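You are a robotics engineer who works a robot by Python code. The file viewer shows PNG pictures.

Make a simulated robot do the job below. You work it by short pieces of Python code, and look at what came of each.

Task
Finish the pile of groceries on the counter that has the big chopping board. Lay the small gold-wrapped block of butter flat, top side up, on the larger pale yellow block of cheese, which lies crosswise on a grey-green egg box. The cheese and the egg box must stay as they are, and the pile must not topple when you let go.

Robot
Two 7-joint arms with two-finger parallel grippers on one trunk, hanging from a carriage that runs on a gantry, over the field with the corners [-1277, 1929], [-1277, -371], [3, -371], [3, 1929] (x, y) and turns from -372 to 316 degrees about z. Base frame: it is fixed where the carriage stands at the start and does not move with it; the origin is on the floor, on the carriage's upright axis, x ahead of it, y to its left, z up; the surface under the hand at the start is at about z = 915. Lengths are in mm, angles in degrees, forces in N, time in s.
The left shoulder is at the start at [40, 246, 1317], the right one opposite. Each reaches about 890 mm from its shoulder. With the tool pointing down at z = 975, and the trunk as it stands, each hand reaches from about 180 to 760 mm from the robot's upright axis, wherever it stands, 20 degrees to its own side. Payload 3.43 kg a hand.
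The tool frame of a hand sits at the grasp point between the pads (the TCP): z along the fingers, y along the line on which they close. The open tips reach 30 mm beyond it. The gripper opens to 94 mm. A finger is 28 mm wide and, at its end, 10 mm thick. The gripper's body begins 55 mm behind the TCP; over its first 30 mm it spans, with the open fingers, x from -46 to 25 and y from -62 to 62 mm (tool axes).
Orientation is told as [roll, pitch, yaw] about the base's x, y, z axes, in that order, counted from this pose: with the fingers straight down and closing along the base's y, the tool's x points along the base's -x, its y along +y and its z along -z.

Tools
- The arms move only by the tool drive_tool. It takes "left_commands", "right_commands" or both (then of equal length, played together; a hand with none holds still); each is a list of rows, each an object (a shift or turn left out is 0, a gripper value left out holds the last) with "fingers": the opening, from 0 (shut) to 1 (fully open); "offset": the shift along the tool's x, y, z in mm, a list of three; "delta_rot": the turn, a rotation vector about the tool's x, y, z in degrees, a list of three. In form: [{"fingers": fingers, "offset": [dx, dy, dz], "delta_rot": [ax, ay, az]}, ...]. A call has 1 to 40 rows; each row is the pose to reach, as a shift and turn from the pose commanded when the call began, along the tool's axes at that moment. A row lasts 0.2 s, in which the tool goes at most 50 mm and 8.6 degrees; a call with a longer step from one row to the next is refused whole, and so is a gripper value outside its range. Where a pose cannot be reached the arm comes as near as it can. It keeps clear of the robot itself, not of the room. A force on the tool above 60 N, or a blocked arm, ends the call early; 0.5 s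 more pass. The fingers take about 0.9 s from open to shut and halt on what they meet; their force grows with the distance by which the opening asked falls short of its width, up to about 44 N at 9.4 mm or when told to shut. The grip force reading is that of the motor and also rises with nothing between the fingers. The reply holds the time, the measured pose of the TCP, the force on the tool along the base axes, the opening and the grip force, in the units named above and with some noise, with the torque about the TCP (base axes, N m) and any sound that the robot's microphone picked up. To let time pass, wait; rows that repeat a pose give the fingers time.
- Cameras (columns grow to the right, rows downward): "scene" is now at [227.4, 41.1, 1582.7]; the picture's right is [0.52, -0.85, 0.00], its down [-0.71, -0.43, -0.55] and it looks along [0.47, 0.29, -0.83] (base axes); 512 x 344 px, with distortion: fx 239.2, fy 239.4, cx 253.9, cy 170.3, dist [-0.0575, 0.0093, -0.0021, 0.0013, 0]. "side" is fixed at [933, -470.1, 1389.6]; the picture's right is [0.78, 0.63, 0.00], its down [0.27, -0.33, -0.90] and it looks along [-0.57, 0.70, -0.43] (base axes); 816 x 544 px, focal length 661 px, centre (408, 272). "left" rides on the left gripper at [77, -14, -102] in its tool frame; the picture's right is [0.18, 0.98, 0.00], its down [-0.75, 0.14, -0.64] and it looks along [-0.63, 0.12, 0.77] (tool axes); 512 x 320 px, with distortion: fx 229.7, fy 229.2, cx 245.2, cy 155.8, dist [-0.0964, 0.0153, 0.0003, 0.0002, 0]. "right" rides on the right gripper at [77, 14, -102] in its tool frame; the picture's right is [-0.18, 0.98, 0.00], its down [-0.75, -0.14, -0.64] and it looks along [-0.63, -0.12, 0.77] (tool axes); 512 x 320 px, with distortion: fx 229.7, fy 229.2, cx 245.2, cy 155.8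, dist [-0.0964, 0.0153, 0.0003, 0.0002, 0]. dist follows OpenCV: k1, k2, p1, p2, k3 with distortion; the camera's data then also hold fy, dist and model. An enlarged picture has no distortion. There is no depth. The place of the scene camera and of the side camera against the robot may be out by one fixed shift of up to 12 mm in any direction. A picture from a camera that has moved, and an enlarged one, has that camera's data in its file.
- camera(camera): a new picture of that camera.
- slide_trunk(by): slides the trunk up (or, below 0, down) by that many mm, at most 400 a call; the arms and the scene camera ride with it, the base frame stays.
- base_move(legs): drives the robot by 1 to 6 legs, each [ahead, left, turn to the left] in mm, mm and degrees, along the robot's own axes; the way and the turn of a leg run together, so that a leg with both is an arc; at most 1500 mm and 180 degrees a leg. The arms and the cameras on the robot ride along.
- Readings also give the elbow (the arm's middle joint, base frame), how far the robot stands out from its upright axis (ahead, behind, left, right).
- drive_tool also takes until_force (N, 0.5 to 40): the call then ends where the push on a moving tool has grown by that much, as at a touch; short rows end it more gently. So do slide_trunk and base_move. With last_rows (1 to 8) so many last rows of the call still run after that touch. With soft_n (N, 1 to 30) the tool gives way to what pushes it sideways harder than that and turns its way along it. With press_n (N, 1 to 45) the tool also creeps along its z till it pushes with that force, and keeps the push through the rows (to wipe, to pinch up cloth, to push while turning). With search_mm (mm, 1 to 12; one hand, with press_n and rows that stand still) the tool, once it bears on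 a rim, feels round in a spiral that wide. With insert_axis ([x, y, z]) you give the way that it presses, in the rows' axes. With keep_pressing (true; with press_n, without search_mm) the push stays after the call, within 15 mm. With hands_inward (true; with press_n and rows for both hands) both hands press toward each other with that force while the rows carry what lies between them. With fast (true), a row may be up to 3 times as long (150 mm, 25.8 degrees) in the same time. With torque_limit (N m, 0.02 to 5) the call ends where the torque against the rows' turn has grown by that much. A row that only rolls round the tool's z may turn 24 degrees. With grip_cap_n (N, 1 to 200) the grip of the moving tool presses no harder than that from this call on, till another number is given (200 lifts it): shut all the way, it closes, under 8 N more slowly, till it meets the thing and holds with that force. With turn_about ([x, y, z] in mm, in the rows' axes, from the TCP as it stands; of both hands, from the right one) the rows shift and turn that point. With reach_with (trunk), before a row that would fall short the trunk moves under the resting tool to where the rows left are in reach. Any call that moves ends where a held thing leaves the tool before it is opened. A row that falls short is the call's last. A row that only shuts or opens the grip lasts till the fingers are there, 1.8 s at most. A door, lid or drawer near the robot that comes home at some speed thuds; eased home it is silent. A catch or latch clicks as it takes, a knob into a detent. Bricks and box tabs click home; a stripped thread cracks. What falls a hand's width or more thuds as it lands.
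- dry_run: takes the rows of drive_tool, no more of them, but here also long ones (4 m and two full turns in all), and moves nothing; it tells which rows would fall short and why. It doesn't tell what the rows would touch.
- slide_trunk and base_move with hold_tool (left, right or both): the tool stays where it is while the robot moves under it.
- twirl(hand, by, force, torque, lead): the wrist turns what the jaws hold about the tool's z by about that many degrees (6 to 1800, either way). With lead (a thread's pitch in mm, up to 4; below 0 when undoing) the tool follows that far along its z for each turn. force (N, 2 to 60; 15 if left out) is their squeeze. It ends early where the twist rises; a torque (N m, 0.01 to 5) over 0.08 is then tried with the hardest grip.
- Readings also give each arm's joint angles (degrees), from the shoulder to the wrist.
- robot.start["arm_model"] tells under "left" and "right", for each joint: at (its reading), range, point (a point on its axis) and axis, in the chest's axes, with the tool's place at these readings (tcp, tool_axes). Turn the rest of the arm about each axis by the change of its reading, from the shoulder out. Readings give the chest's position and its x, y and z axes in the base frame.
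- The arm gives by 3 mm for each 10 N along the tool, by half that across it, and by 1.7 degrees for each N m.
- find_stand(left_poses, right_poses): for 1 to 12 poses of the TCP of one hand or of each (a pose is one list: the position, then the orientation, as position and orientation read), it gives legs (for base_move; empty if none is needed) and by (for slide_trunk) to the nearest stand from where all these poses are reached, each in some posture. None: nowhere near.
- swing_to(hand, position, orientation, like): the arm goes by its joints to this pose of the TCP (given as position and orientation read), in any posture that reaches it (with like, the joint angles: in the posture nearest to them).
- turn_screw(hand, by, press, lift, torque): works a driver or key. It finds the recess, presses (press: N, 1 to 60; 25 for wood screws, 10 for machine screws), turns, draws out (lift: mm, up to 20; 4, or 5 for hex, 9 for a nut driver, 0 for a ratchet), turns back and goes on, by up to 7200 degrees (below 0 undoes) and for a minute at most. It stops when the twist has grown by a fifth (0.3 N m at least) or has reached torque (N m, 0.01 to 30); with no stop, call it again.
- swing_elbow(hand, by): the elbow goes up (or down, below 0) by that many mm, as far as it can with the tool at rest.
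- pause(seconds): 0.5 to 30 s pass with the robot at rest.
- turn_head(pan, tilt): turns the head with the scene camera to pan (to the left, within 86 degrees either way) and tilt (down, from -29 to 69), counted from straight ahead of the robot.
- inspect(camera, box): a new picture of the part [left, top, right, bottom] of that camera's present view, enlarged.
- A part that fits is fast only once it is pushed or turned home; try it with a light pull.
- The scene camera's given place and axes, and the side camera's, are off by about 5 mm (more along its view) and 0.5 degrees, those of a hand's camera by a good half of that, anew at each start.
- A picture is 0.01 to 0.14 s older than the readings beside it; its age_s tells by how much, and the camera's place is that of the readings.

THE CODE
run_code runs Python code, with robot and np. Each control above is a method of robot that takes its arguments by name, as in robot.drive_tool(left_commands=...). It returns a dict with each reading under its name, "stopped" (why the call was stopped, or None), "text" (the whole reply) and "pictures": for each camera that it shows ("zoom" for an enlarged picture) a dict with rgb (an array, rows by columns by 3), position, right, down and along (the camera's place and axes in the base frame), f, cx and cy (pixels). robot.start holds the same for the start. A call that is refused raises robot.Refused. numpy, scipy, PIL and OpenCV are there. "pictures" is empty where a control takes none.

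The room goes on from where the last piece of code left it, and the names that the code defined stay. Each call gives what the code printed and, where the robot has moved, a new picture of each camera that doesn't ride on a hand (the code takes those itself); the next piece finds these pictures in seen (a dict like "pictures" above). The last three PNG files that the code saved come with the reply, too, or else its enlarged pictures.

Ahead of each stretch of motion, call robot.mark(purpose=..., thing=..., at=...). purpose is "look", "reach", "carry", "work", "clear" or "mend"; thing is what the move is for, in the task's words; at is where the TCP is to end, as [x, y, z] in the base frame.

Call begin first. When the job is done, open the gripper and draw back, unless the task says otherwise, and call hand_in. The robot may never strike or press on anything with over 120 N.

Request:
begin()

```text
The code runs in /workdir/runs/start0.
time: 0.0
left_position: [475.5, 306.0, 1282.8]
left_orientation: [-0.1, -0.1, 0.0]
left_contact_force: [-0.8, 0.8, 0.8]
left_torque: [0.0, 0.0, 0.0]
left_opening: 94.1
left_grasp_force: 0.0
left_joint angles: [146.4, 38.9, -132.4, 98.6, -83.6, 40.0, 135.7]
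left_elbow: [211.2, 442.3, 1537.0]
right_position: [389.2, -44.3, 1287.7]
right_orientation: [0.0, 0.0, 0.0]
right_contact_force: [-0.1, -0.2, 1.2]
right_torque: [0.01, 0.0, 0.0]
right_opening: 93.9
right_grasp_force: 0.1
right_joint angles: [151.9, 13.4, -120.7, 111.0, -54.2, 51.1, -172.5]
right_elbow: [209.8, -299.7, 1607.5]
trunk travel left (down, up): [-550.0, 231.0]
robot x, y, heading: [-0.8, 2.7, -0.1]
stands out: [530.0, 94.0, 525.0, 369.0]
chest position: [0.4, -1.3, 1317.3]
chest axes: [[1.0, 0.0, 0.0], [0.0, 1.0, 0.0], [0.0, 0.0, 1.0]]
head pan, tilt: [31.3, 56.6]
at 0 s; pictures: scene, side
```

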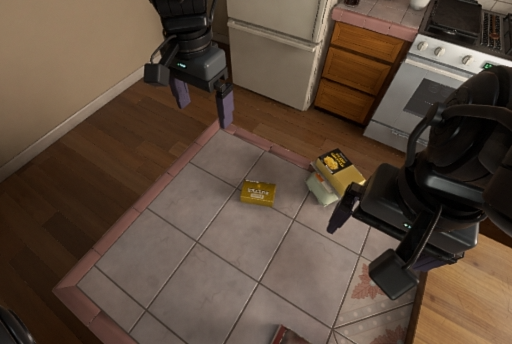

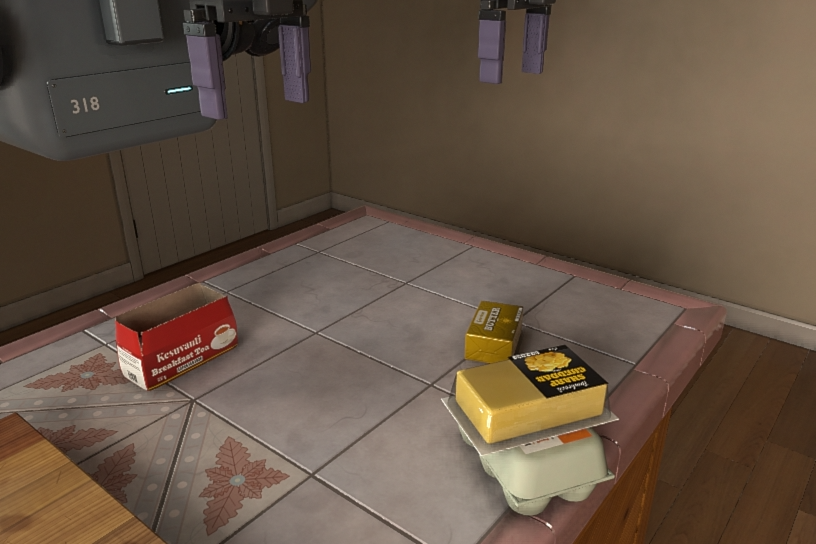

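```python
print(robot.start.keys())
for k,v in robot.start['pictures'].items():
    print(k,{a:b for a,b in v.items() if a!='rgb'})
from PIL import Image
z1=robot.inspect(camera='side',box=[420,280,660,540])
print(z1['text'])
z2=robot.inspect(camera='scene',box=[225,135,375,225])
print(z2['text'])
for z in (z1,z2):
    p=z['pictures']['zoom']; print(p['rgb'].shape,{a:b for a,b in p.items() if a!='rgb'})
```

```text
dict_keys(['stopped', 'text', 'time', 'left_position', 'left_orientation', 'left_contact_force', 'left_torque', 'left_opening', 'left_grasp_force', 'left_joint angles', 'left_elbow', 'right_position', 'right_orientation', 'right_contact_force', 'right_torque', 'right_opening', 'right_grasp_force', 'right_joint angles', 'right_elbow', 'trunk travel left (down, up)', 'robot x, y, heading', 'stands out', 'chest position', 'chest axes', 'head pan, tilt', 'pictures', 'arm_model'])
scene {'position': array([ 227.4,   41.1, 1582.7]), 'right': array([ 0.5202, -0.8541,  0.    ]), 'down': array([-0.7126, -0.434 , -0.5511]), 'along': array([ 0.4707,  0.2867, -0.8344]), 'f': 239.2, 'cx': 253.9, 'cy': 170.3, 'fy': 239.4, 'dist': array([-0.0575,  0.0093, -0.0021,  0.0013,  0.    ]), 'model': 'radial', 'age_s': 0.03}
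right {'position': array([ 312.3,  -28.7, 1388.9]), 'right': array([ 1.834e-01,  9.830e-01, -2.000e-04]), 'down': array([ 0.7543, -0.1406,  0.6414]), 'along': array([ 0.6305, -0.1178, -0.7672]), 'f': 229.7, 'cx': 245.2, 'cy': 155.8, 'fy': 229.2, 'dist': array([-0.0964,  0.0153,  0.0003,  0.0002,  0.    ]), 'model': 'radial', 'age_s': 0.031}
left {'position': array([ 399.9,  290.3, 1384.7]), 'right': array([-1.850e-01,  9.827e-01, -4.000e-04]), 'down': array([0.7538, 0.1421, 0.6415]), 'along': array([ 0.6305,  0.1184, -0.7671]), 'f': 229.7, 'cx': 245.2, 'cy': 155.8, 'fy': 229.2, 'dist': array([-0.0964,  0.0153,  0.0003,  0.0002,  0.    ]), 'model': 'radial', 'age_s': 0.023}
side {'position': array([ 933. , -470.1, 1389.6]), 'right': array([0.7793, 0.6266, 0.    ]), 'down': array([ 0.2681, -0.3334, -0.9039]), 'along': array([-0.5664,  0.7044, -0.4278]), 'f': 661.4, 'cx': 408.0, 'cy': 272.0, 'age_s': 0.054}
2.09 times; it has an f, cx and cy of its own
3.36 times; it has an f, cx and cy of its own
(544, 816, 3) {'position': array([ 933. , -470.1, 1389.6]), 'right': array([0.7793, 0.6266, 0.    ]), 'down': array([ 0.2681, -0.3334, -0.9039]), 'along': array([-0.5664,  0.7044, -0.4278]), 'f': 1383.8, 'cx': 131.8, 'cy': -16.7, 'age_s': 0.054}
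(346, 512, 3) {'position': array([ 227.4,   41.1, 1582.7]), 'right': array([ 0.5202, -0.8541,  0.    ]), 'down': array([-0.7126, -0.434 , -0.5511]), 'along': array([ 0.4707,  0.2867, -0.8344]), 'f': 804.9, 'cx': 97.7, 'cy': 138.7, 'age_s': 0.03}
at 0 s; pictures: 002_zoom.png, 003_zoom.png
```

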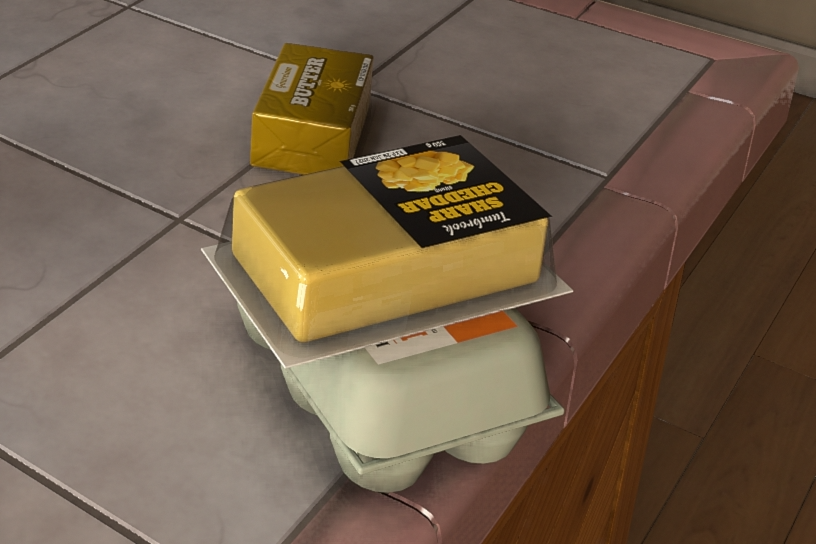

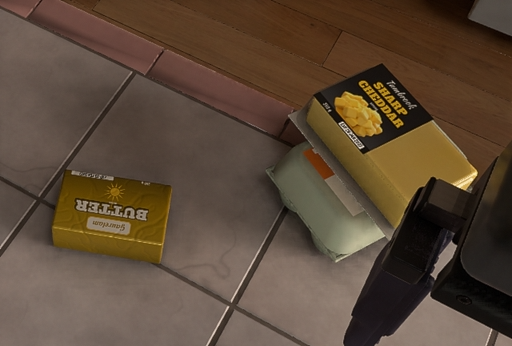

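```python
import pickle
P={}
def snap(name,cam,box=None,scale=1):
    if box is None:
        r=robot.camera(camera=cam); p=r['pictures'][cam]
    else:
        r=robot.inspect(camera=cam,box=box); p=r['pictures']['zoom']
    P[name]=p
    im=Image.fromarray(p['rgb'])
    if scale!=1: im=im.resize((im.width*scale,im.height*scale),Image.LANCZOS)
    im.save(name+'.png')
    print(name,p['rgb'].shape,{a:b for a,b in p.items() if a!='rgb'})
    return p
P['z1']=z1['pictures']['zoom'];P['z2']=z2['pictures']['zoom']
snap('l0','left',scale=2);snap('r0','right',scale=2)
```

```text
l0 (320, 512, 3) {'position': array([ 399.9,  290.3, 1384.7]), 'right': array([-1.850e-01,  9.827e-01, -4.000e-04]), 'down': array([0.7538, 0.1421, 0.6415]), 'along': array([ 0.6305,  0.1184, -0.7671]), 'f': 229.7, 'cx': 245.2, 'cy': 155.8, 'fy': 229.2, 'dist': array([-0.0964,  0.0153,  0.0003,  0.0002,  0.    ]), 'model': 'radial', 'age_s': 0.023}
r0 (320, 512, 3) {'position': array([ 312.3,  -28.7, 1388.9]), 'right': array([ 1.834e-01,  9.830e-01, -2.000e-04]), 'down': array([ 0.7543, -0.1406,  0.6414]), 'along': array([ 0.6305, -0.1178, -0.7672]), 'f': 229.7, 'cx': 245.2, 'cy': 155.8, 'fy': 229.2, 'dist': array([-0.0964,  0.0153,  0.0003,  0.0002,  0.    ]), 'model': 'radial', 'age_s': 0.031}
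at 0 s; pictures: l0.png, r0.png
```

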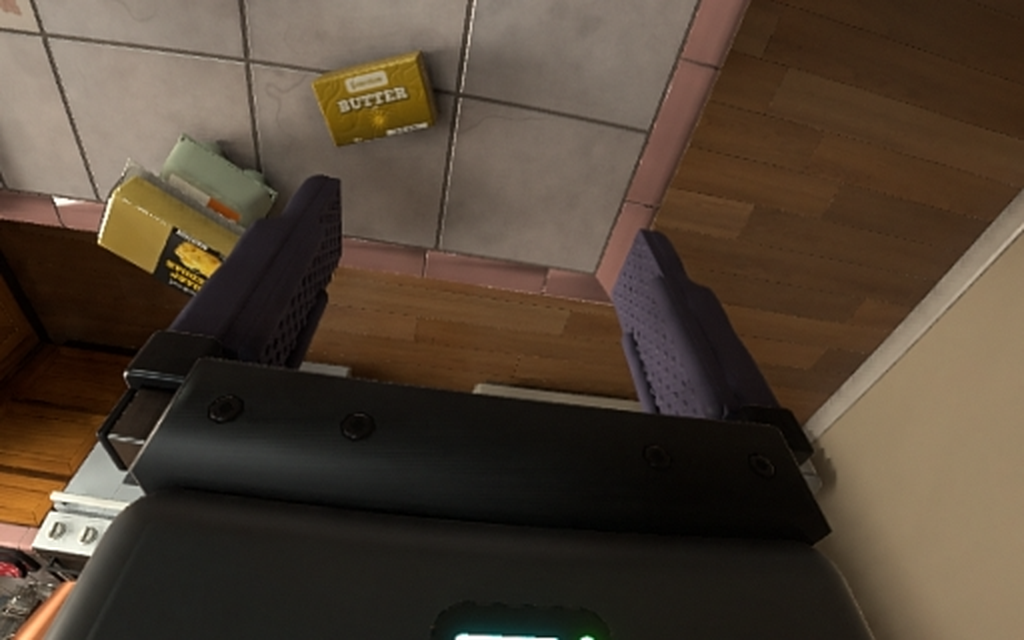

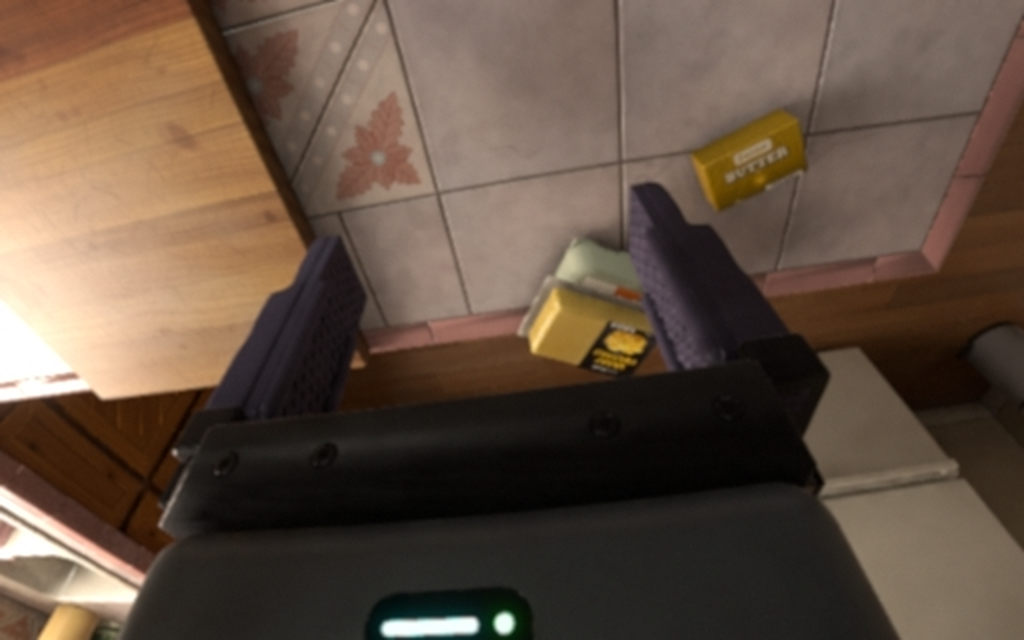

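```python
snap('sb','side',[440,280,560,380]);snap('sc','side',[430,330,630,470]);snap('se','side',[440,400,640,540]);
```

```text
sb (544, 816, 3) {'position': array([ 933. , -470.1, 1389.6]), 'right': array([0.7793, 0.6266, 0.    ]), 'down': array([ 0.2681, -0.3334, -0.9039]), 'along': array([-0.5664,  0.7044, -0.4278]), 'f': 3597.8, 'cx': -92.5, 'cy': -43.5, 'age_s': 0.054}
sc (544, 816, 3) {'position': array([ 933. , -470.1, 1389.6]), 'right': array([0.7793, 0.6266, 0.    ]), 'down': array([ 0.2681, -0.3334, -0.9039]), 'along': array([-0.5664,  0.7044, -0.4278]), 'f': 2569.9, 'cx': -66.1, 'cy': -225.4, 'age_s': 0.054}
se (544, 816, 3) {'position': array([ 933. , -470.1, 1389.6]), 'right': array([0.7793, 0.6266, 0.    ]), 'down': array([ 0.2681, -0.3334, -0.9039]), 'along': array([-0.5664,  0.7044, -0.4278]), 'f': 2569.9, 'cx': -104.9, 'cy': -497.4, 'age_s': 0.054}
at 0 s; pictures: sb.png, sc.png, se.png
```

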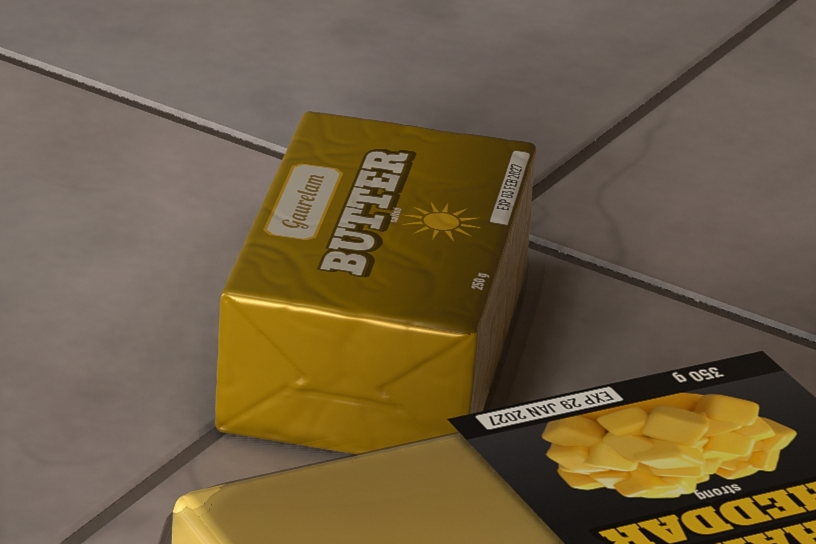

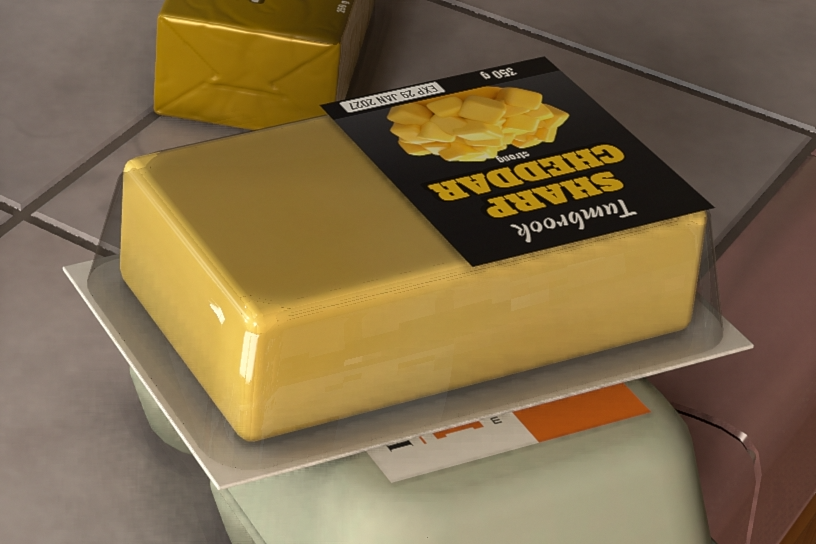

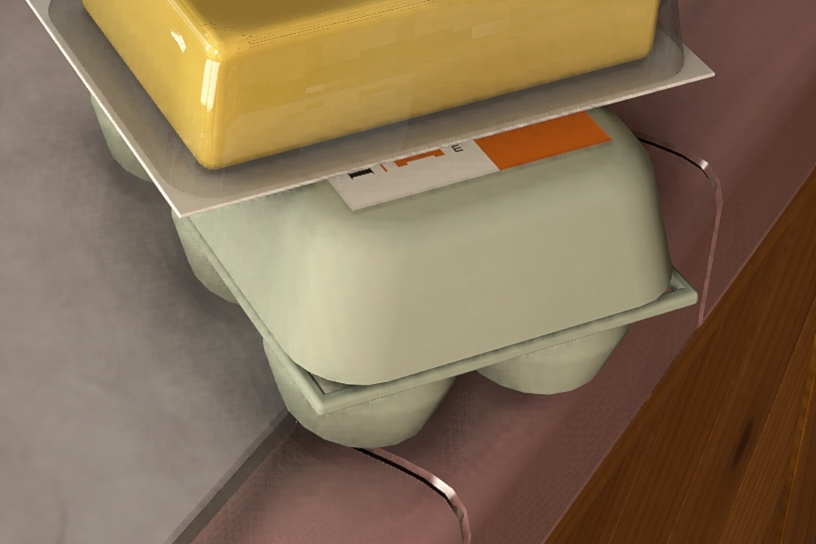

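```python
snap('cb','scene',[228,168,292,216],scale=2);snap('cc','scene',[295,140,385,215],scale=2);snap('lb','left',[140,15,235,85],scale=2);
```

```text
cb (346, 512, 3) {'position': array([ 227.4,   41.1, 1582.7]), 'right': array([ 0.5202, -0.8541,  0.    ]), 'down': array([-0.7126, -0.434 , -0.5511]), 'along': array([ 0.4707,  0.2867, -0.8344]), 'f': 1715.5, 'cx': 212.0, 'cy': 16.5, 'age_s': 0.03}
cc (346, 512, 3) {'position': array([ 227.4,   41.1, 1582.7]), 'right': array([ 0.5202, -0.8541,  0.    ]), 'down': array([-0.7126, -0.434 , -0.5511]), 'along': array([ 0.4707,  0.2867, -0.8344]), 'f': 1084.0, 'cx': -139.7, 'cy': 138.5, 'age_s': 0.03}
lb (320, 512, 3) {'position': array([ 399.9,  290.3, 1384.7]), 'right': array([-1.850e-01,  9.827e-01, -4.000e-04]), 'down': array([0.7538, 0.1421, 0.6415]), 'along': array([ 0.6305,  0.1184, -0.7671]), 'f': 940.9, 'cx': 505.6, 'cy': 613.5, 'age_s': 0.023}
at 0 s; pictures: cb.png, cc.png, lb.png
```

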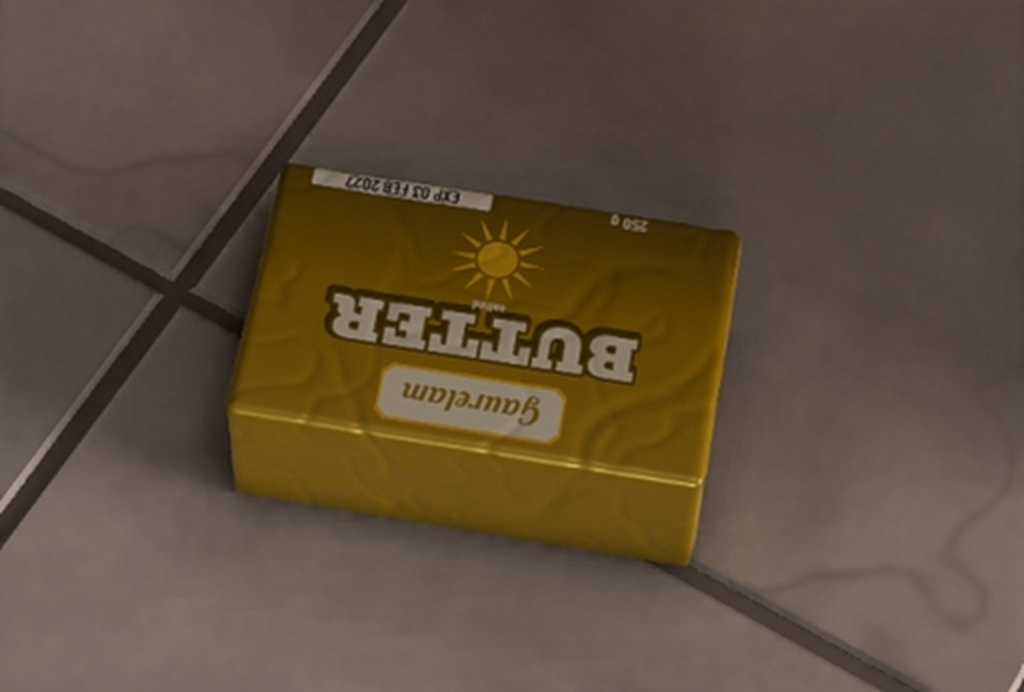

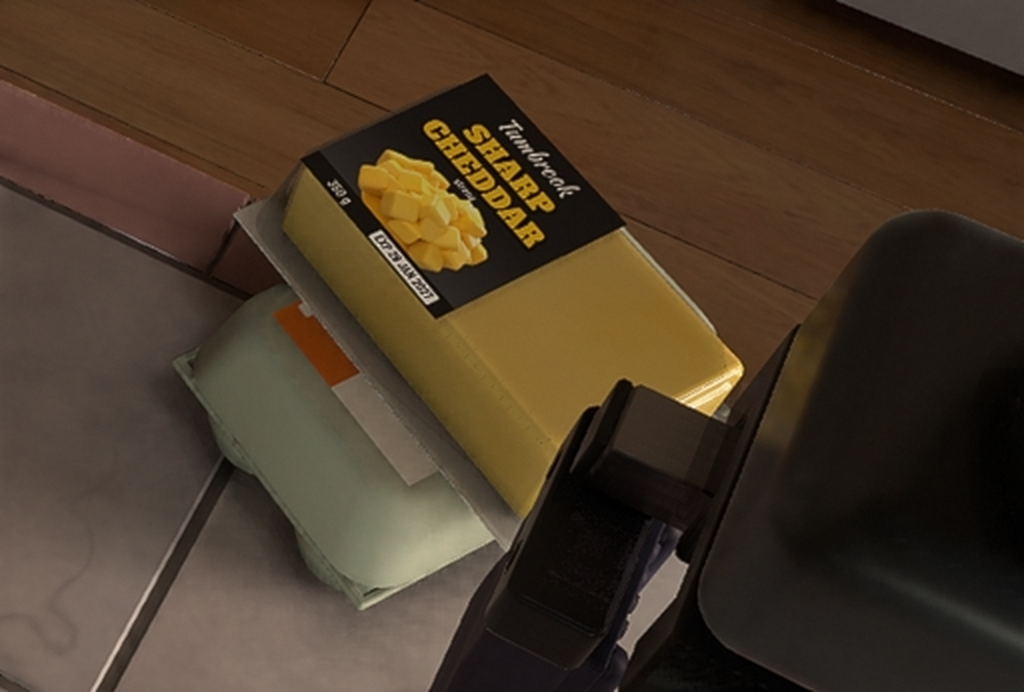

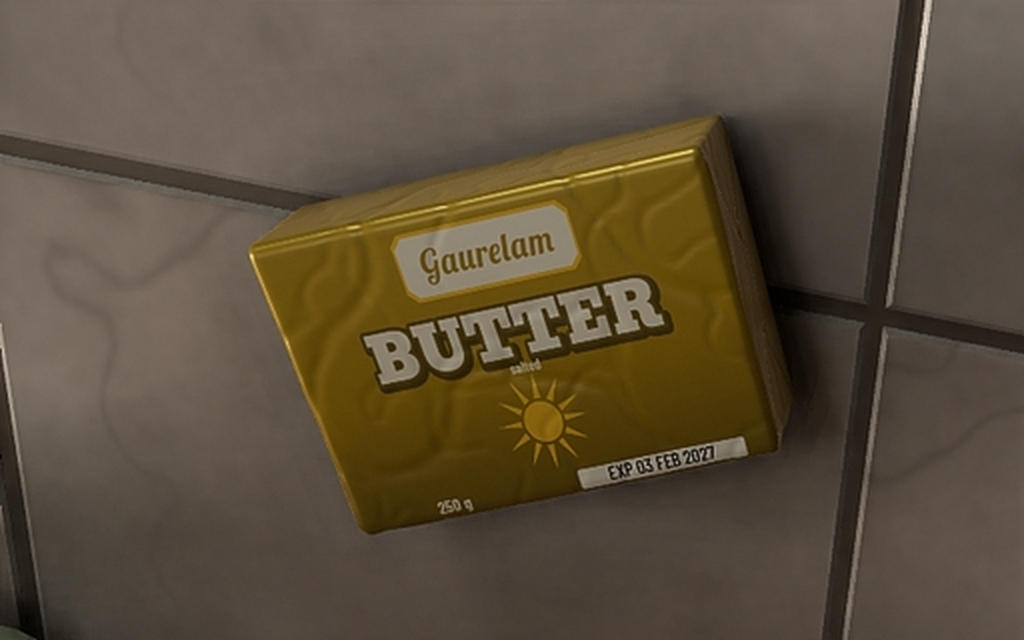

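```python
snap('lc','left',[35,55,155,155],scale=2);snap('rc','right',[245,110,350,200],scale=2);snap('rb','right',[330,45,420,115],scale=2);
```

```text
lc (320, 512, 3) {'position': array([ 399.9,  290.3, 1384.7]), 'right': array([-1.850e-01,  9.827e-01, -4.000e-04]), 'down': array([0.7538, 0.1421, 0.6415]), 'along': array([ 0.6305,  0.1184, -0.7671]), 'f': 660.0, 'cx': 722.5, 'cy': 322.1, 'age_s': 0.023}
rc (320, 512, 3) {'position': array([ 312.3,  -28.7, 1388.9]), 'right': array([ 1.834e-01,  9.830e-01, -2.000e-04]), 'down': array([ 0.7543, -0.1406,  0.6414]), 'along': array([ 0.6305, -0.1178, -0.7672]), 'f': 795.5, 'cx': 70.3, 'cy': 162.8, 'age_s': 0.031}
rb (320, 512, 3) {'position': array([ 312.3,  -28.7, 1388.9]), 'right': array([ 1.834e-01,  9.830e-01, -2.000e-04]), 'down': array([ 0.7543, -0.1406,  0.6414]), 'along': array([ 0.6305, -0.1178, -0.7672]), 'f': 930.4, 'cx': -302.5, 'cy': 488.2, 'age_s': 0.031}
at 0 s; pictures: lc.png, rc.png, rb.png
```

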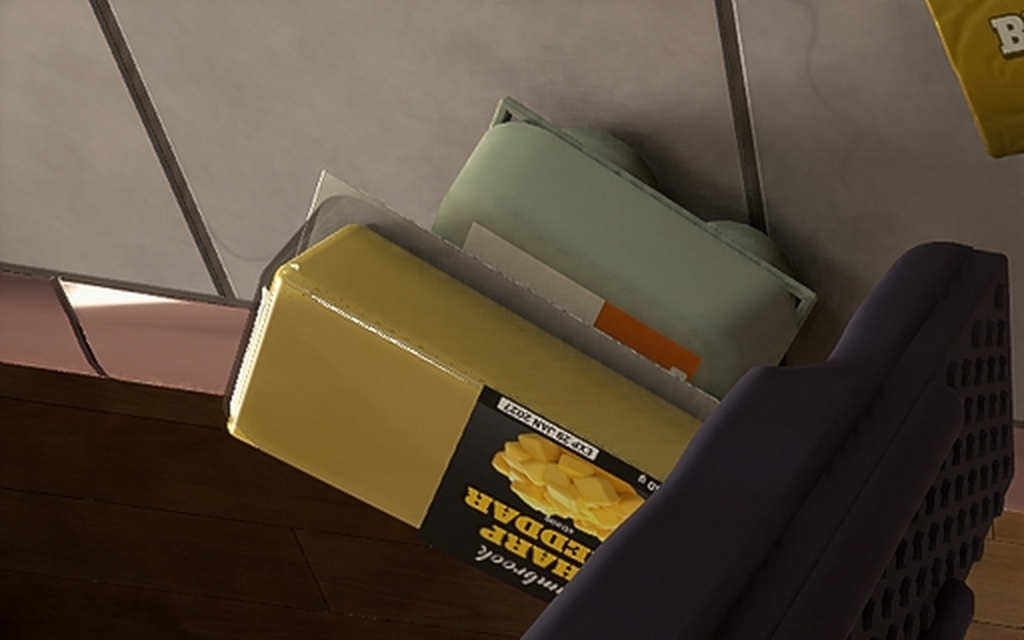

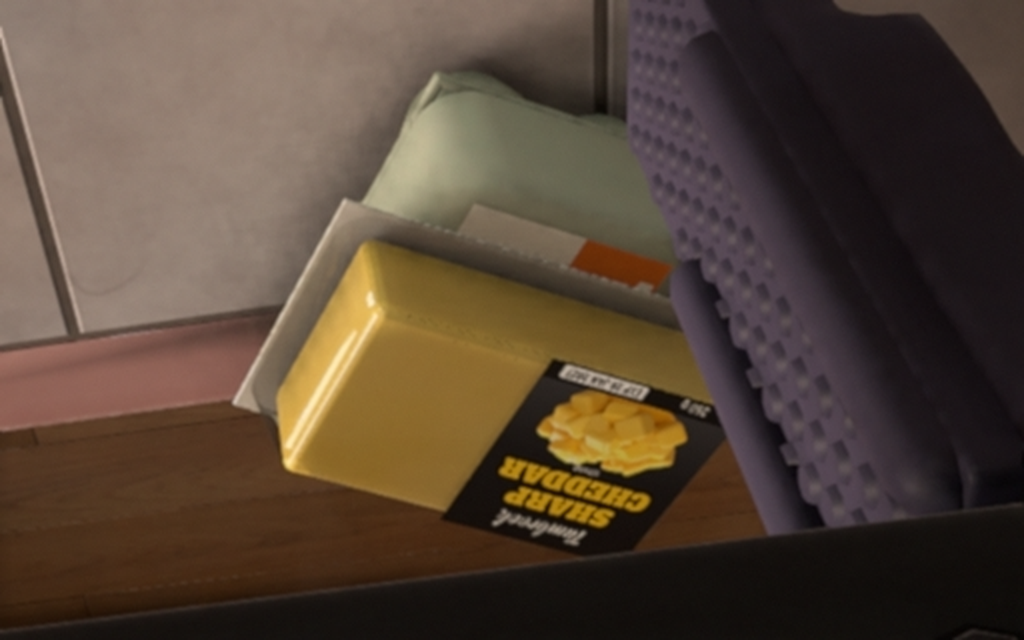

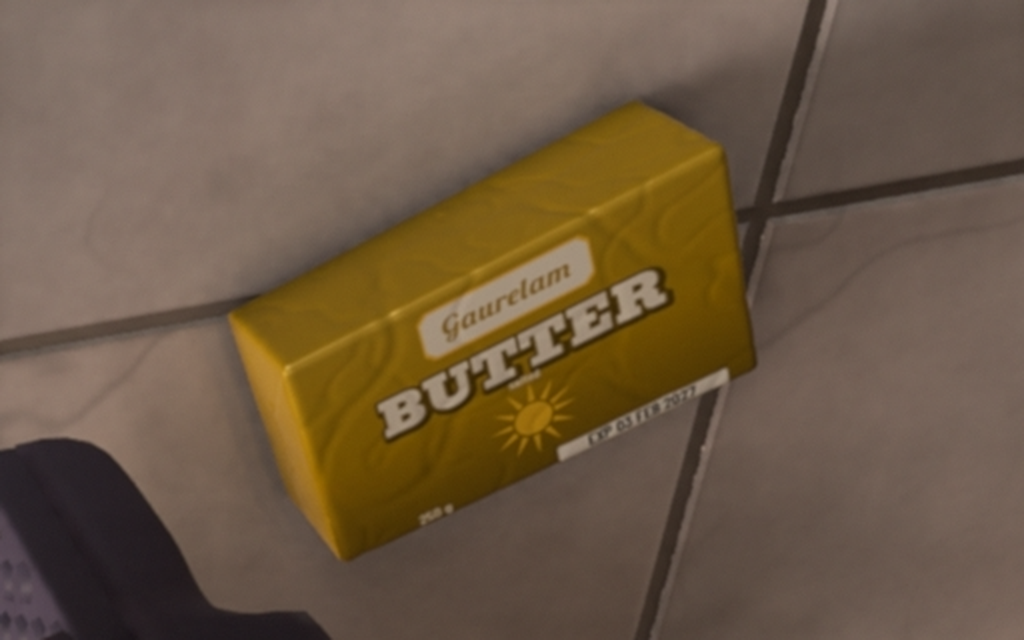

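```python
import cv2
from scipy.optimize import least_squares
from scipy.spatial.transform import Rotation as R
np.set_printoptions(precision=1,suppress=True,linewidth=150)
SC={'cb':2,'cc':2,'lb':2,'lc':2,'rb':2,'rc':2}
def ray(name,u,v):
    p=P[name]; s=SC.get(name,1)
    u=(u+.5)/s-.5; v=(v+.5)/s-.5
    if 'dist' in p:
        K=np.array([[p['f'],0,p['cx']],[0,p['fy'],p['cy']],[0,0,1]])
        x,y=cv2.undistortPoints(np.array([[[u,v]]],float),K,p['dist'])[0,0]
    else: x,y=(u-p['cx'])/p['f'],(v-p['cy'])/p['f']
    d=x*p['right']+y*p['down']+p['along']
    return p['position'],d/np.linalg.norm(d)
def tri(obs):
    A=np.zeros((3,3));b=np.zeros(3);rs=[]
    for n,(u,v) in obs.items():
        o,d=ray(n,u,v);M=np.eye(3)-np.outer(d,d);A+=M;b+=M@o;rs.append((o,M))
    x=np.linalg.solve(A,b)
    return x,np.array([np.linalg.norm(M@(x-o)) for o,M in rs])
def onz(n,u,v,z):
    o,d=ray(n,u,v);return o+d*(z-o[2])/d[2]
OBS={
'bTL':dict(sb=(221,294),cb=(703,483),lb=(250,250),rb=(287,369)),
'bTR':dict(sb=(308,111),cb=(229,409),lb=(697,150),rb=(724,147)),
'bBR':dict(sb=(536,144),cb=(285,164),lb=(780,449),rb=(757,366)),
'bBL':dict(sb=(475,334),cb=(741,233),lb=(366,534),rb=(343,561)),
'sun':dict(sb=(440,221),cb=(497,259),lb=(542,421),rb=(534,417)),
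'bTL0':dict(sb=(217,431),cb=(692,565),rb=(229,316)),
'bTR0':dict(cb=(236,490),lb=(720,115),rb=(637,100)),
'tile':dict(cb=(177,291),lb=(875,315),rb=(762,212)),
'cA':dict(sc=(320,104),cc=(437,319),lc=(484,385),rc=(553,359)),
'cB':dict(sc=(473,266),cc=(625,225),lc=(419,527),rc=(442,518)),
'cC':dict(sc=(547,57),cc=(301,159)),
'cD':dict(sc=(715,208),cc=(487,73)),
'k1':dict(sc=(63,268),lc=(324,170),rc=(345,198)),
'k2':dict(sc=(220,488),rc=(232,404)),
'e1':dict(cc=(362,609),lc=(503,96),rc=(437,72)),
'e2':dict(cc=(173,362),lc=(817,296)),
'l1':dict(cc=(409,486),lc=(473,222),rc=(475,204)),
'l2':dict(cc=(274,313),lc=(701,357)),
'l3':dict(cc=(331,387),lc=(606,300),rc=(587,239)),
}
X={}
for k,o in OBS.items():
    X[k],r=tri(o);print(k,X[k],r)
```

```text
bTL [524.3 152.5 948.8] [3.3 3.4 2.  1.5]
bTR [488.8 243.8 948.4] [4.  4.1 2.5 2.3]
bBR [544.8 266.1 947.6] [3.6 3.8 1.8 2.6]
bBL [580.9 174.  948.1] [3.9 3.6 1.7 2.2]
sun [547.6 214.1 949.4] [3.3 4.  2.2 2.2]
bTL0 [525.  153.2 909. ] [3.2 3.7 2.9]
bTR0 [487.6 242.8 910.7] [4.  1.4 2.7]
tile [522.7 281.9 907.5] [3.7 1.3 2.6]
cA [ 650.1   38.  1021.3] [3.7 4.  1.8 1.5]
cB [ 714.5    0.2 1020.2] [4.3 3.3 2.1 2.1]
cC [ 685.4  100.5 1018.8] [3. 3.]
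cD [ 750.5   61.5 1019. ] [2.9 2.9]
k1 [609.  -17.9 982.3] [3.2 1.5 2. ]
k2 [689.2 -64.6 982.6] [2.8 2.8]
e1 [589.7  17.1 943.4] [3.4 2.  1.6]
e2 [641.3 109.3 944.7] [2.4 2.4]
l1 [615.1  21.9 982.2] [3.6 2.1 1.7]
l2 [649.7  84.8 984.1] [1.9 1.9]
l3 [636.   56.5 981.4] [3.3 1.6 1.9]
at 0 s; pictures: none, as the robot has not moved
```

```python
CAM={'sb':0,'sc':0,'se':0,'z1':0,'cb':1,'cc':1,'z2':1,'lb':2,'lc':2,'rb':3,'rc':3}
def ba(OBS,extra=None):
    keys=list(OBS)
    rays=[(i,n,CAM[n])+ray(n,*uv) for i,k in enumerate(keys) for n,uv in OBS[k].items()]
    x0=np.concatenate([np.zeros(27)]+[tri(OBS[k])[0] for k in keys])
    def corr(x,n,c,o,d):
        t=x[c*6:c*6+3];w=x[c*6+3:c*6+6]
        if c>=2:
            p=P[n];B=np.array([p['right'],p['down'],p['along']]).T
            t=B@t;w=B@w
        else: t=t+x[24:27]
        return o+t,R.from_rotvec(np.radians(w)).apply(d)
    def f(x):
        r=[]
        for i,n,c,o,d in rays:
            o2,d2=corr(x,n,c,o,d);v=x[27+3*i:30+3*i]-o2
            r+=list(np.cross(v,d2)/0.6)
        for c in range(4):
            r+=list(x[c*6:c*6+3]/(3.5 if c<2 else 1.8))+list(x[c*6+3:c*6+6]/(.35 if c<2 else .2))
        r+=list(x[24:27]/5)
        if extra: r+=extra({k:x[27+3*i:30+3*i] for i,k in enumerate(keys)})
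        return np.array(r)
    s=least_squares(f,x0)
    return s.x,{k:s.x[27+3*i:30+3*i] for i,k in enumerate(keys)},corr,s
xb,X,corr,s=ba(OBS)
print(s.cost); print(np.round(xb[:24].reshape(4,6),2),xb[24:27])
for k in X: print(k,X[k])
def cray(n,u,v):
    o,d=ray(n,u,v);return corr(xb,n,CAM[n],o,d)
def conz(n,u,v,z):
    o,d=cray(n,u,v);return o+d*(z-o[2])/d[2]
bc=np.mean([X[k] for k in('bTL','bTR','bBR','bBL')],0);print('butter',bc)
for a,b in(('bTL','bTR'),('bBL','bBR'),('bTL','bBL'),('bTR','bBR'),('cA','cC'),('cB','cD'),('cA','cB'),('cC','cD'),('k1','k2'),('e1','e2'),('l1','l2')):
    d=X[b]-X[a];print(a,b,np.linalg.norm(d).round(1),np.degrees(np.arctan2(d[1],d[0])).round(1))
zk=X['k1'][2]
print('k3',conz('sc',753,346,zk),'k4',conz('cc',233,214,zk))
ze=X['e1'][2]
print('e3',conz('se',322,413,ze),'e4',conz('se',697,296,ze))
print('l4',conz('se',353,210,X['l1'][2]),'l5',conz('se',612,139,X['l1'][2]))
zc=X['cA'][2]
print('cheese corners',conz('sc',126,163,zc-1),conz('sc',252,322,zc-1))
```

```text
15.798394042489468
[[-2.7 -1.5  0.5 -0.1  0.1 -0.1]
 [ 2.8  0.6 -0.8 -0.1 -0.2  0.2]
 [ 0.8 -0.2  0.5 -0.1 -0.   0.1]
 [-0.6  0.5 -0.4  0.1  0.1 -0.1]] [ 0.2 -1.9 -0.7]
bTL [524.5 151.5 948.5]
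bTR [489.  242.8 948.1]
bBR [544.8 265.2 947.3]
bBL [581.  173.2 947.8]
sun [547.7 213.2 949.1]
bTL0 [525.1 150.8 910.3]
bTR0 [488.8 242.8 910.1]
tile [523.9 281.9 907.1]
cA [ 650.3   37.2 1021.1]
cB [ 714.6   -0.5 1020.1]
cC [ 685.6   97.1 1020.1]
cD [ 750.5   58.4 1020.3]
k1 [608.1 -18.4 981.1]
k2 [687.4 -65.5 981.7]
e1 [591.8  16.9 942.1]
e2 [645.8 108.2 940.7]
l1 [617.2  21.7 981. ]
l2 [654.   83.6 980.8]
l3 [638.1  56.5 980.3]
butter [534.8 208.2 947.9]
bTL bTR 98.0 111.3
bBL bBR 98.9 111.5
bTL bBL 60.5 21.0
bTR bBR 60.2 21.9
cA cC 69.5 59.4
cB cD 68.9 58.6
cA cB 74.6 -30.4
cC cD 75.6 -30.8
k1 k2 92.3 -30.7
e1 e2 106.1 59.4
l1 l2 72.0 59.3
k3 [763.4  63.5 981.1] k4 [683.5 111.4 981.1]
e3 [726.3 -61.9 942.1] e4 [778.8  29.  942.1]
l4 [717.5 -37.7 981. ] l5 [754.  24. 981.]
cheese corners [ 625.3  -16.  1020.1] [ 685.3  -51.4 1020.1]
at 0 s; pictures: none, as the robot has not moved
```

```python
print(robot.start['arm_model']['left'])
R0=R.from_matrix(np.diag([-1.,1,-1]))
def rot(rpy): return R.from_euler('xyz',rpy,degrees=True)*R0
cmd={'p':np.array(robot.start['left_position'],float),'R':rot(robot.start['left_orientation'])}
def rows(poses,fingers=None):
    out=[]
    for i,(p,Rr) in enumerate(poses):
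        d={'offset':[float(v) for v in cmd['R'].inv().apply(np.array(p)-cmd['p'])],'delta_rot':[float(v) for v in np.degrees((cmd['R'].inv()*Rr).as_rotvec())]}
        if fingers is not None: d['fingers']=float(fingers[i] if hasattr(fingers,'__len__') else fingers)
        out.append(d)
    return out
for y0,y1 in((111.4,59.4),(-68.6,-120.6)):
    ps=[((505,257,1170),rot([0,0,y0/2])),((535,208,1040),rot([0,0,y0])),((535,208,950),rot([0,0,y0])),((535,208,1080),rot([0,0,y0])),((610,115,1110),rot([0,0,(y0+y1)/2])),((686,22,1100),rot([0,0,y1])),((686,22,1058),rot([0,0,y1])),((686,22,1180),rot([0,0,y1]))]
    r=robot.dry_run(left_commands=rows(ps));print(y0,r['text'])
```

```text
{'at': [146.4, 38.89, -132.44, 98.61, -83.65, 40.01, 135.73], 'range': [[-66.0, 170.0], [-23.0, 147.0], [-147.0, 147.0], [2.0, 144.0], [-84.0, 84.0], [-115.0, 115.0], [-172.0, 172.0]], 'point': [[40.0, 173.2, 0.0], [40.0, 246.2, 0.0], [83.8, 310.0, 65.9], [211.5, 440.9, 220.1], [439.5, 270.2, 216.2], [475.4, 305.3, 156.3], [475.4, 305.3, 101.3]], 'axis': [[0.0, -1.0, 0.0], [-0.8329, 0.0, 0.5534], [-0.4308, -0.6278, -0.6483], [0.3803, 0.5252, -0.7612], [-0.5485, -0.5346, -0.6429], [-0.698, 0.7161, 0.0], [0.0, 0.0, 1.0]], 'slides': [False, False, False, False, False, False, False], 'tcp': [475.4, 305.3, -33.7], 'tool_axes': [[-1.0, 0.0, 0.0], [0.0, 1.0, 0.0], [0.0, 0.0, -1.0]]}
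111.4 left hand would fall short: row 1, 2, 3, 4, 5, 6, 7, 8 (row 1: joint 5, 7 at its end (1 is at the shoulder); short by 56.0 mm and 25.0 degrees; another posture of the arm reaches the last pose; with reach_with the robot looks for a place from which the rows are in reach)
-68.6 left hand would fall short: row 6, 7, 8 (row 6: joint 3 at its end (1 is at the shoulder); short by 38.0 mm and 9.0 degrees; another posture of the arm reaches the last pose; with reach_with the robot looks for a place from which the rows are in reach)
at 0 s; pictures: scene, side
```

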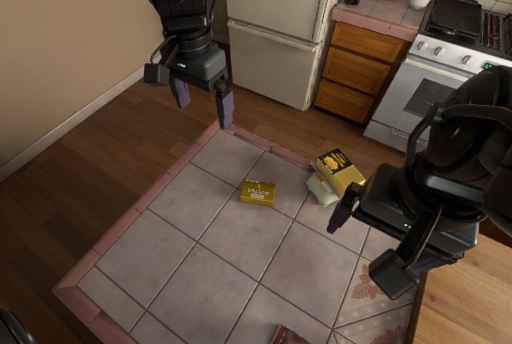

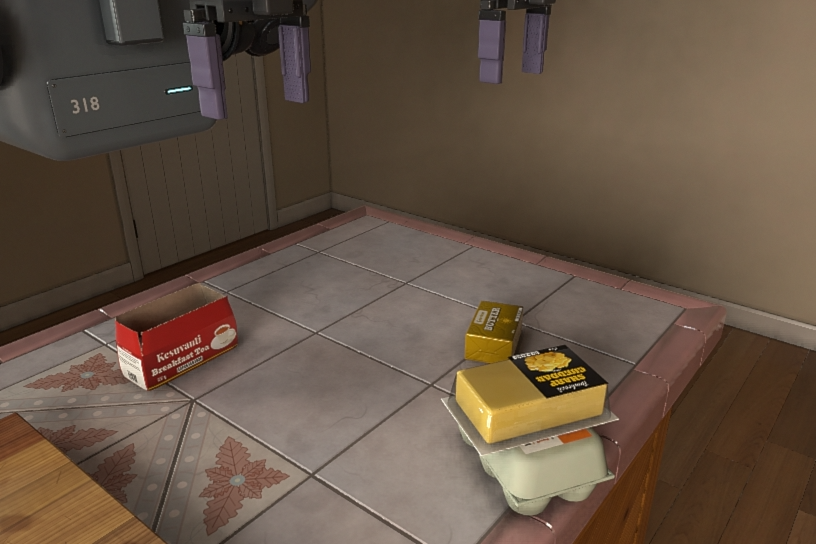

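```python
for y0,y1 in((111.4,59.4),(-68.6,-120.6)):
    ps=[[535,208,1040,0,0,y0],[535,208,950,0,0,y0],[686,22,1100,0,0,y1],[686,22,1056,0,0,y1],[686,22,1170,0,0,y1]]
    for h in('left_poses','right_poses'):
        r=robot.find_stand(**{h:ps});print(y0,h,r['text'])
print(robot.start['arm_model']['right'])
for y0,y1 in((111.4,59.4),(-68.6,-120.6)):
    old=dict(cmd);cmd.update(p=np.array(robot.start['right_position'],float),R=rot(robot.start['right_orientation']))
    ps=[((465,80,1170),rot([0,0,y0/2])),((535,208,1040),rot([0,0,y0])),((535,208,950),rot([0,0,y0])),((535,208,1080),rot([0,0,y0])),((610,115,1110),rot([0,0,(y0+y1)/2])),((686,22,1100),rot([0,0,y1])),((686,22,1058),rot([0,0,y1])),((686,22,1180),rot([0,0,y1]))]
    r=robot.dry_run(right_commands=rows(ps));print(y0,r['text'])
    cmd.update(old)
```

```text
111.4 left_poses legs: [[0.0, 0.0, -30.0]]
by: 0.0
111.4 right_poses legs: [[0.0, 75.0, 0.0], [0.0, 0.0, 30.0]]
by: 0.0
-68.6 left_poses legs: [[0.0, 0.0, -30.0]]
by: 0.0
-68.6 right_poses legs: [[0.0, 75.0, 0.0], [0.0, 0.0, 30.0]]
by: 0.0
{'at': [151.94, 13.45, -120.72, 111.0, -54.23, 51.11, -172.46], 'range': [[-66.0, 170.0], [-23.0, 147.0], [-147.0, 147.0], [2.0, 144.0], [-84.0, 84.0], [-115.0, 115.0], [-172.0, 172.0]], 'point': [[40.0, -173.2, 0.0], [40.0, -246.2, 0.0], [86.5, -269.8, 87.3], [212.0, -298.8, 288.8], [329.0, -51.7, 209.2], [389.4, -43.7, 160.1], [389.4, -43.8, 105.1]], 'axis': [[0.0, -1.0, 0.0], [0.8825, 0.0, -0.4704], [0.4575, -0.2325, 0.8583], [-0.7028, 0.4968, 0.5092], [0.6224, 0.0826, 0.7783], [-0.1312, 0.9914, -0.0003], [0.0, -0.0003, -1.0]], 'slides': [False, False, False, False, False, False, False], 'tcp': [389.4, -43.8, -29.9], 'tool_axes': [[-1.0, 0.0001, 0.0], [0.0001, 1.0, -0.0003], [0.0, -0.0003, -1.0]]}
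111.4 right hand would fall short: row 1, 2, 3, 4, 5, 6, 7, 8 (row 1: joint 3, 7 at its end (1 is at the shoulder); short by 103.0 mm and 31.0 degrees; another posture of the arm reaches the last pose; with reach_with the robot looks for a place from which the rows are in reach)
-68.6 right hand would fall short: row 2, 3, 4, 5, 6, 7, 8 (row 2: joint 2 at its end (1 is at the shoulder); short by 91.0 mm and 17.0 degrees; another posture of the arm reaches the last pose; with reach_with the robot looks for a place from which the rows are in reach)
at 0 s; pictures: scene, side
```

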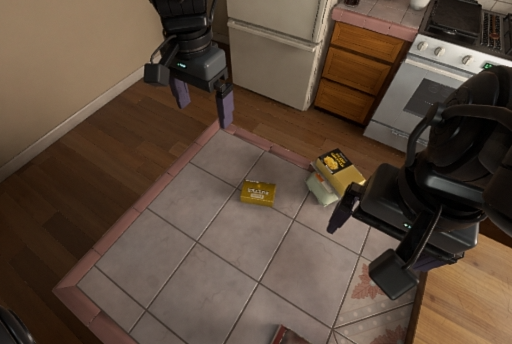

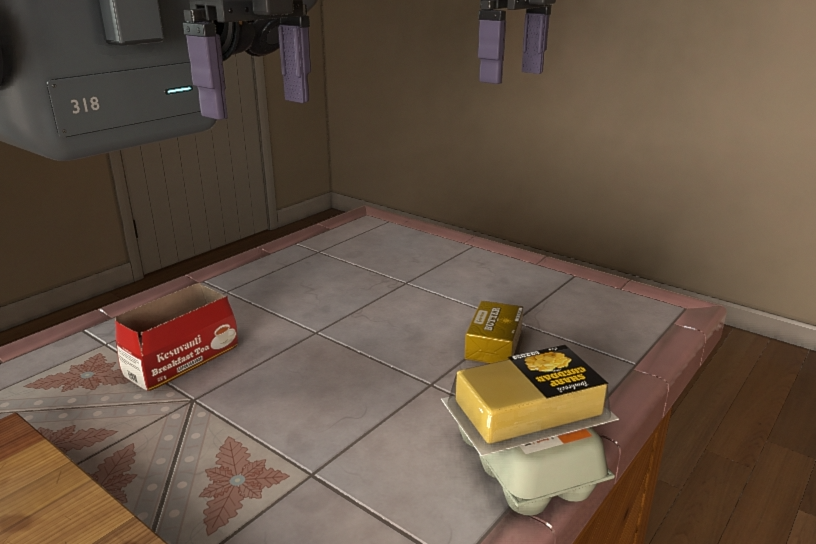

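```python
for t in(-10,-15,-20,-25):
    Q=R.from_euler('z',-t,degrees=True);y0,y1=-68.6,-120.6
    ps=[((535,208,1140),rot([0,0,-50])),((535,208,1040),rot([0,0,y0])),((535,208,948),rot([0,0,y0])),((535,208,1050),rot([0,0,y0])),((610,115,1110),rot([0,0,(y0+y1)/2])),((686,22,1100),rot([0,0,y1])),((686,22,1052),rot([0,0,y1])),((686,22,1180),rot([0,0,y1])),((620,80,1220),rot([0,0,y1]))]
    ps=[(Q.apply(p),Q*r) for p,r in ps]
    r=robot.dry_run(left_commands=rows(ps));print(t,r['text'])
```

```text
-10 left hand would fall short: row 8 (row 8: joint 3 at its end (1 is at the shoulder); short by 12.0 mm and 0.0 degrees; another posture of the arm reaches the last pose; with reach_with the robot looks for a place from which the rows are in reach)
-15 every row is in reach
-20 every row is in reach
-25 every row is in reach
at 0 s; pictures: scene, side
```

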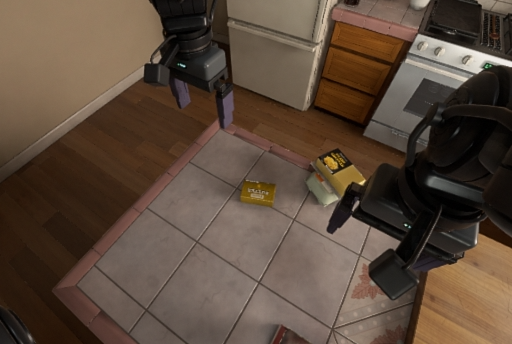

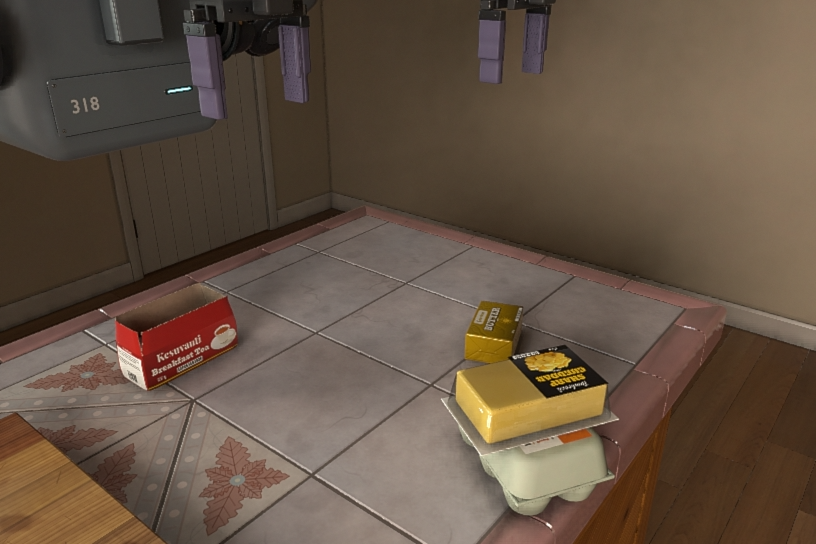

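```python
robot.mark(purpose='reach',thing='block of butter',at=[535,208,948])
r=robot.base_move(legs=[[0,0,-18]]);print(r['text'])
assert not r['stopped']
def sync(r):
    cmd['p']=np.array(r['left_position'],float);cmd['R']=rot(r['left_orientation'])
sync(r)
def ease(n):
    t=np.arange(1,n+1)/n;return 0.5-0.5*np.cos(np.pi*t)
def bez(ctrl,s):
    c=np.array(ctrl,float)
    while len(c)>1:c=c[:-1]*(1-s)+c[1:]*s
    return c[0]
def slerp(a,b,s): return a*R.from_rotvec((a.inv()*b).as_rotvec()*s)
def go(poses,fingers=None,**kw):
    r=robot.drive_tool(left_commands=rows(poses,fingers),**kw)
    if r['stopped']: sync(r)
    else: cmd['p']=np.array(poses[-1][0],float);cmd['R']=poses[-1][1]
    print(r['text']);return r
tgt=np.array([535,208,1020.]);Rg=rot([0,0,-68.6])
ps=[(bez([cmd['p'],[535,208,1150],tgt],s),slerp(cmd['R'],Rg,s)) for s in ease(12)]
d=robot.dry_run(left_commands=rows(ps));print(d['text'])
if 'every row' in d['text']:
    r=go(ps,1.0)
    snap('l1','left',scale=2);SC['l1']=2;CAM['l1']=2
```

```text
time: 1.5
left_position: [547.0, 144.4, 1282.6]
left_orientation: [-0.1, 0.1, -17.9]
left_contact_force: [0.0, -0.4, 0.3]
left_torque: [0.0, 0.0, 0.0]
left_opening: 94.1
left_grasp_force: 0.0
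left_joint angles: [146.4, 38.9, -132.4, 98.6, -83.7, 40.0, 135.7]
left_elbow: [338.0, 355.1, 1537.7]
right_position: [357.7, -161.3, 1286.3]
right_orientation: [-0.1, -0.1, -17.9]
right_contact_force: [-0.4, -0.6, 0.2]
right_torque: [0.01, 0.0, -0.05]
right_opening: 93.9
right_grasp_force: 0.1
right_joint angles: [151.9, 13.5, -120.7, 111.0, -54.2, 51.1, -172.4]
right_elbow: [108.7, -350.4, 1605.6]
trunk travel left (down, up): [-550.0, 231.0]
robot x, y, heading: [-2.0, 3.8, -17.9]
stands out: [530.0, 94.0, 525.0, 370.0]
chest position: [0.4, -1.2, 1317.3]
chest axes: [[0.9516, -0.3072, 0.0], [0.3072, 0.9516, 0.0001], [0.0, -0.0001, 1.0]]
head pan, tilt: [31.3, 56.6]
every row is in reach
time: 4.3
left_position: [534.3, 207.2, 1020.7]
left_orientation: [0.0, 0.1, -68.6]
left_contact_force: [-0.2, -0.3, 0.3]
left_torque: [0.01, 0.04, 0.02]
left_opening: 94.1
left_grasp_force: 0.0
left_joint angles: [116.1, 58.1, -131.0, 109.2, -68.4, 6.7, 86.7]
left_elbow: [377.9, 425.4, 1389.7]
right_position: [357.6, -161.6, 1286.2]
right_orientation: [-0.1, -0.1, -17.9]
right_contact_force: [0.6, 0.7, 0.0]
right_torque: [-0.01, -0.02, 0.01]
right_opening: 93.9
right_grasp_force: 0.0
right_joint angles: [151.7, 13.5, -120.7, 111.2, -54.1, 50.7, -172.2]
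right_elbow: [111.5, -350.7, 1609.7]
left joints allow a turn about the tool's z of: [260.0, -80.0]
trunk travel left (down, up): [-550.0, 231.0]
robot x, y, heading: [-2.0, 3.8, -17.9]
stands out: [502.0, 94.0, 604.0, 370.0]
chest position: [-0.3, -0.5, 1320.6]
chest axes: [[0.9515, -0.3075, 0.0], [0.3075, 0.9515, -0.0001], [0.0, 0.0001, 1.0]]
head pan, tilt: [31.3, 56.6]
l1 (320, 512, 3) {'position': array([ 493.8,  275.3, 1122.1]), 'right': array([0.8, 0.5, 0. ]), 'down': array([ 0.4, -0.7,  0.6]), 'along': array([ 0.3, -0.5, -0.8]), 'f': 229.7, 'cx': 245.2, 'cy': 155.8, 'fy': 229.2, 'dist': array([-0.1,  0. ,  0. ,  0. ,  0. ]), 'model': 'radial', 'age_s': 0.038}
at 4 s; pictures: scene, side, l1.png
```

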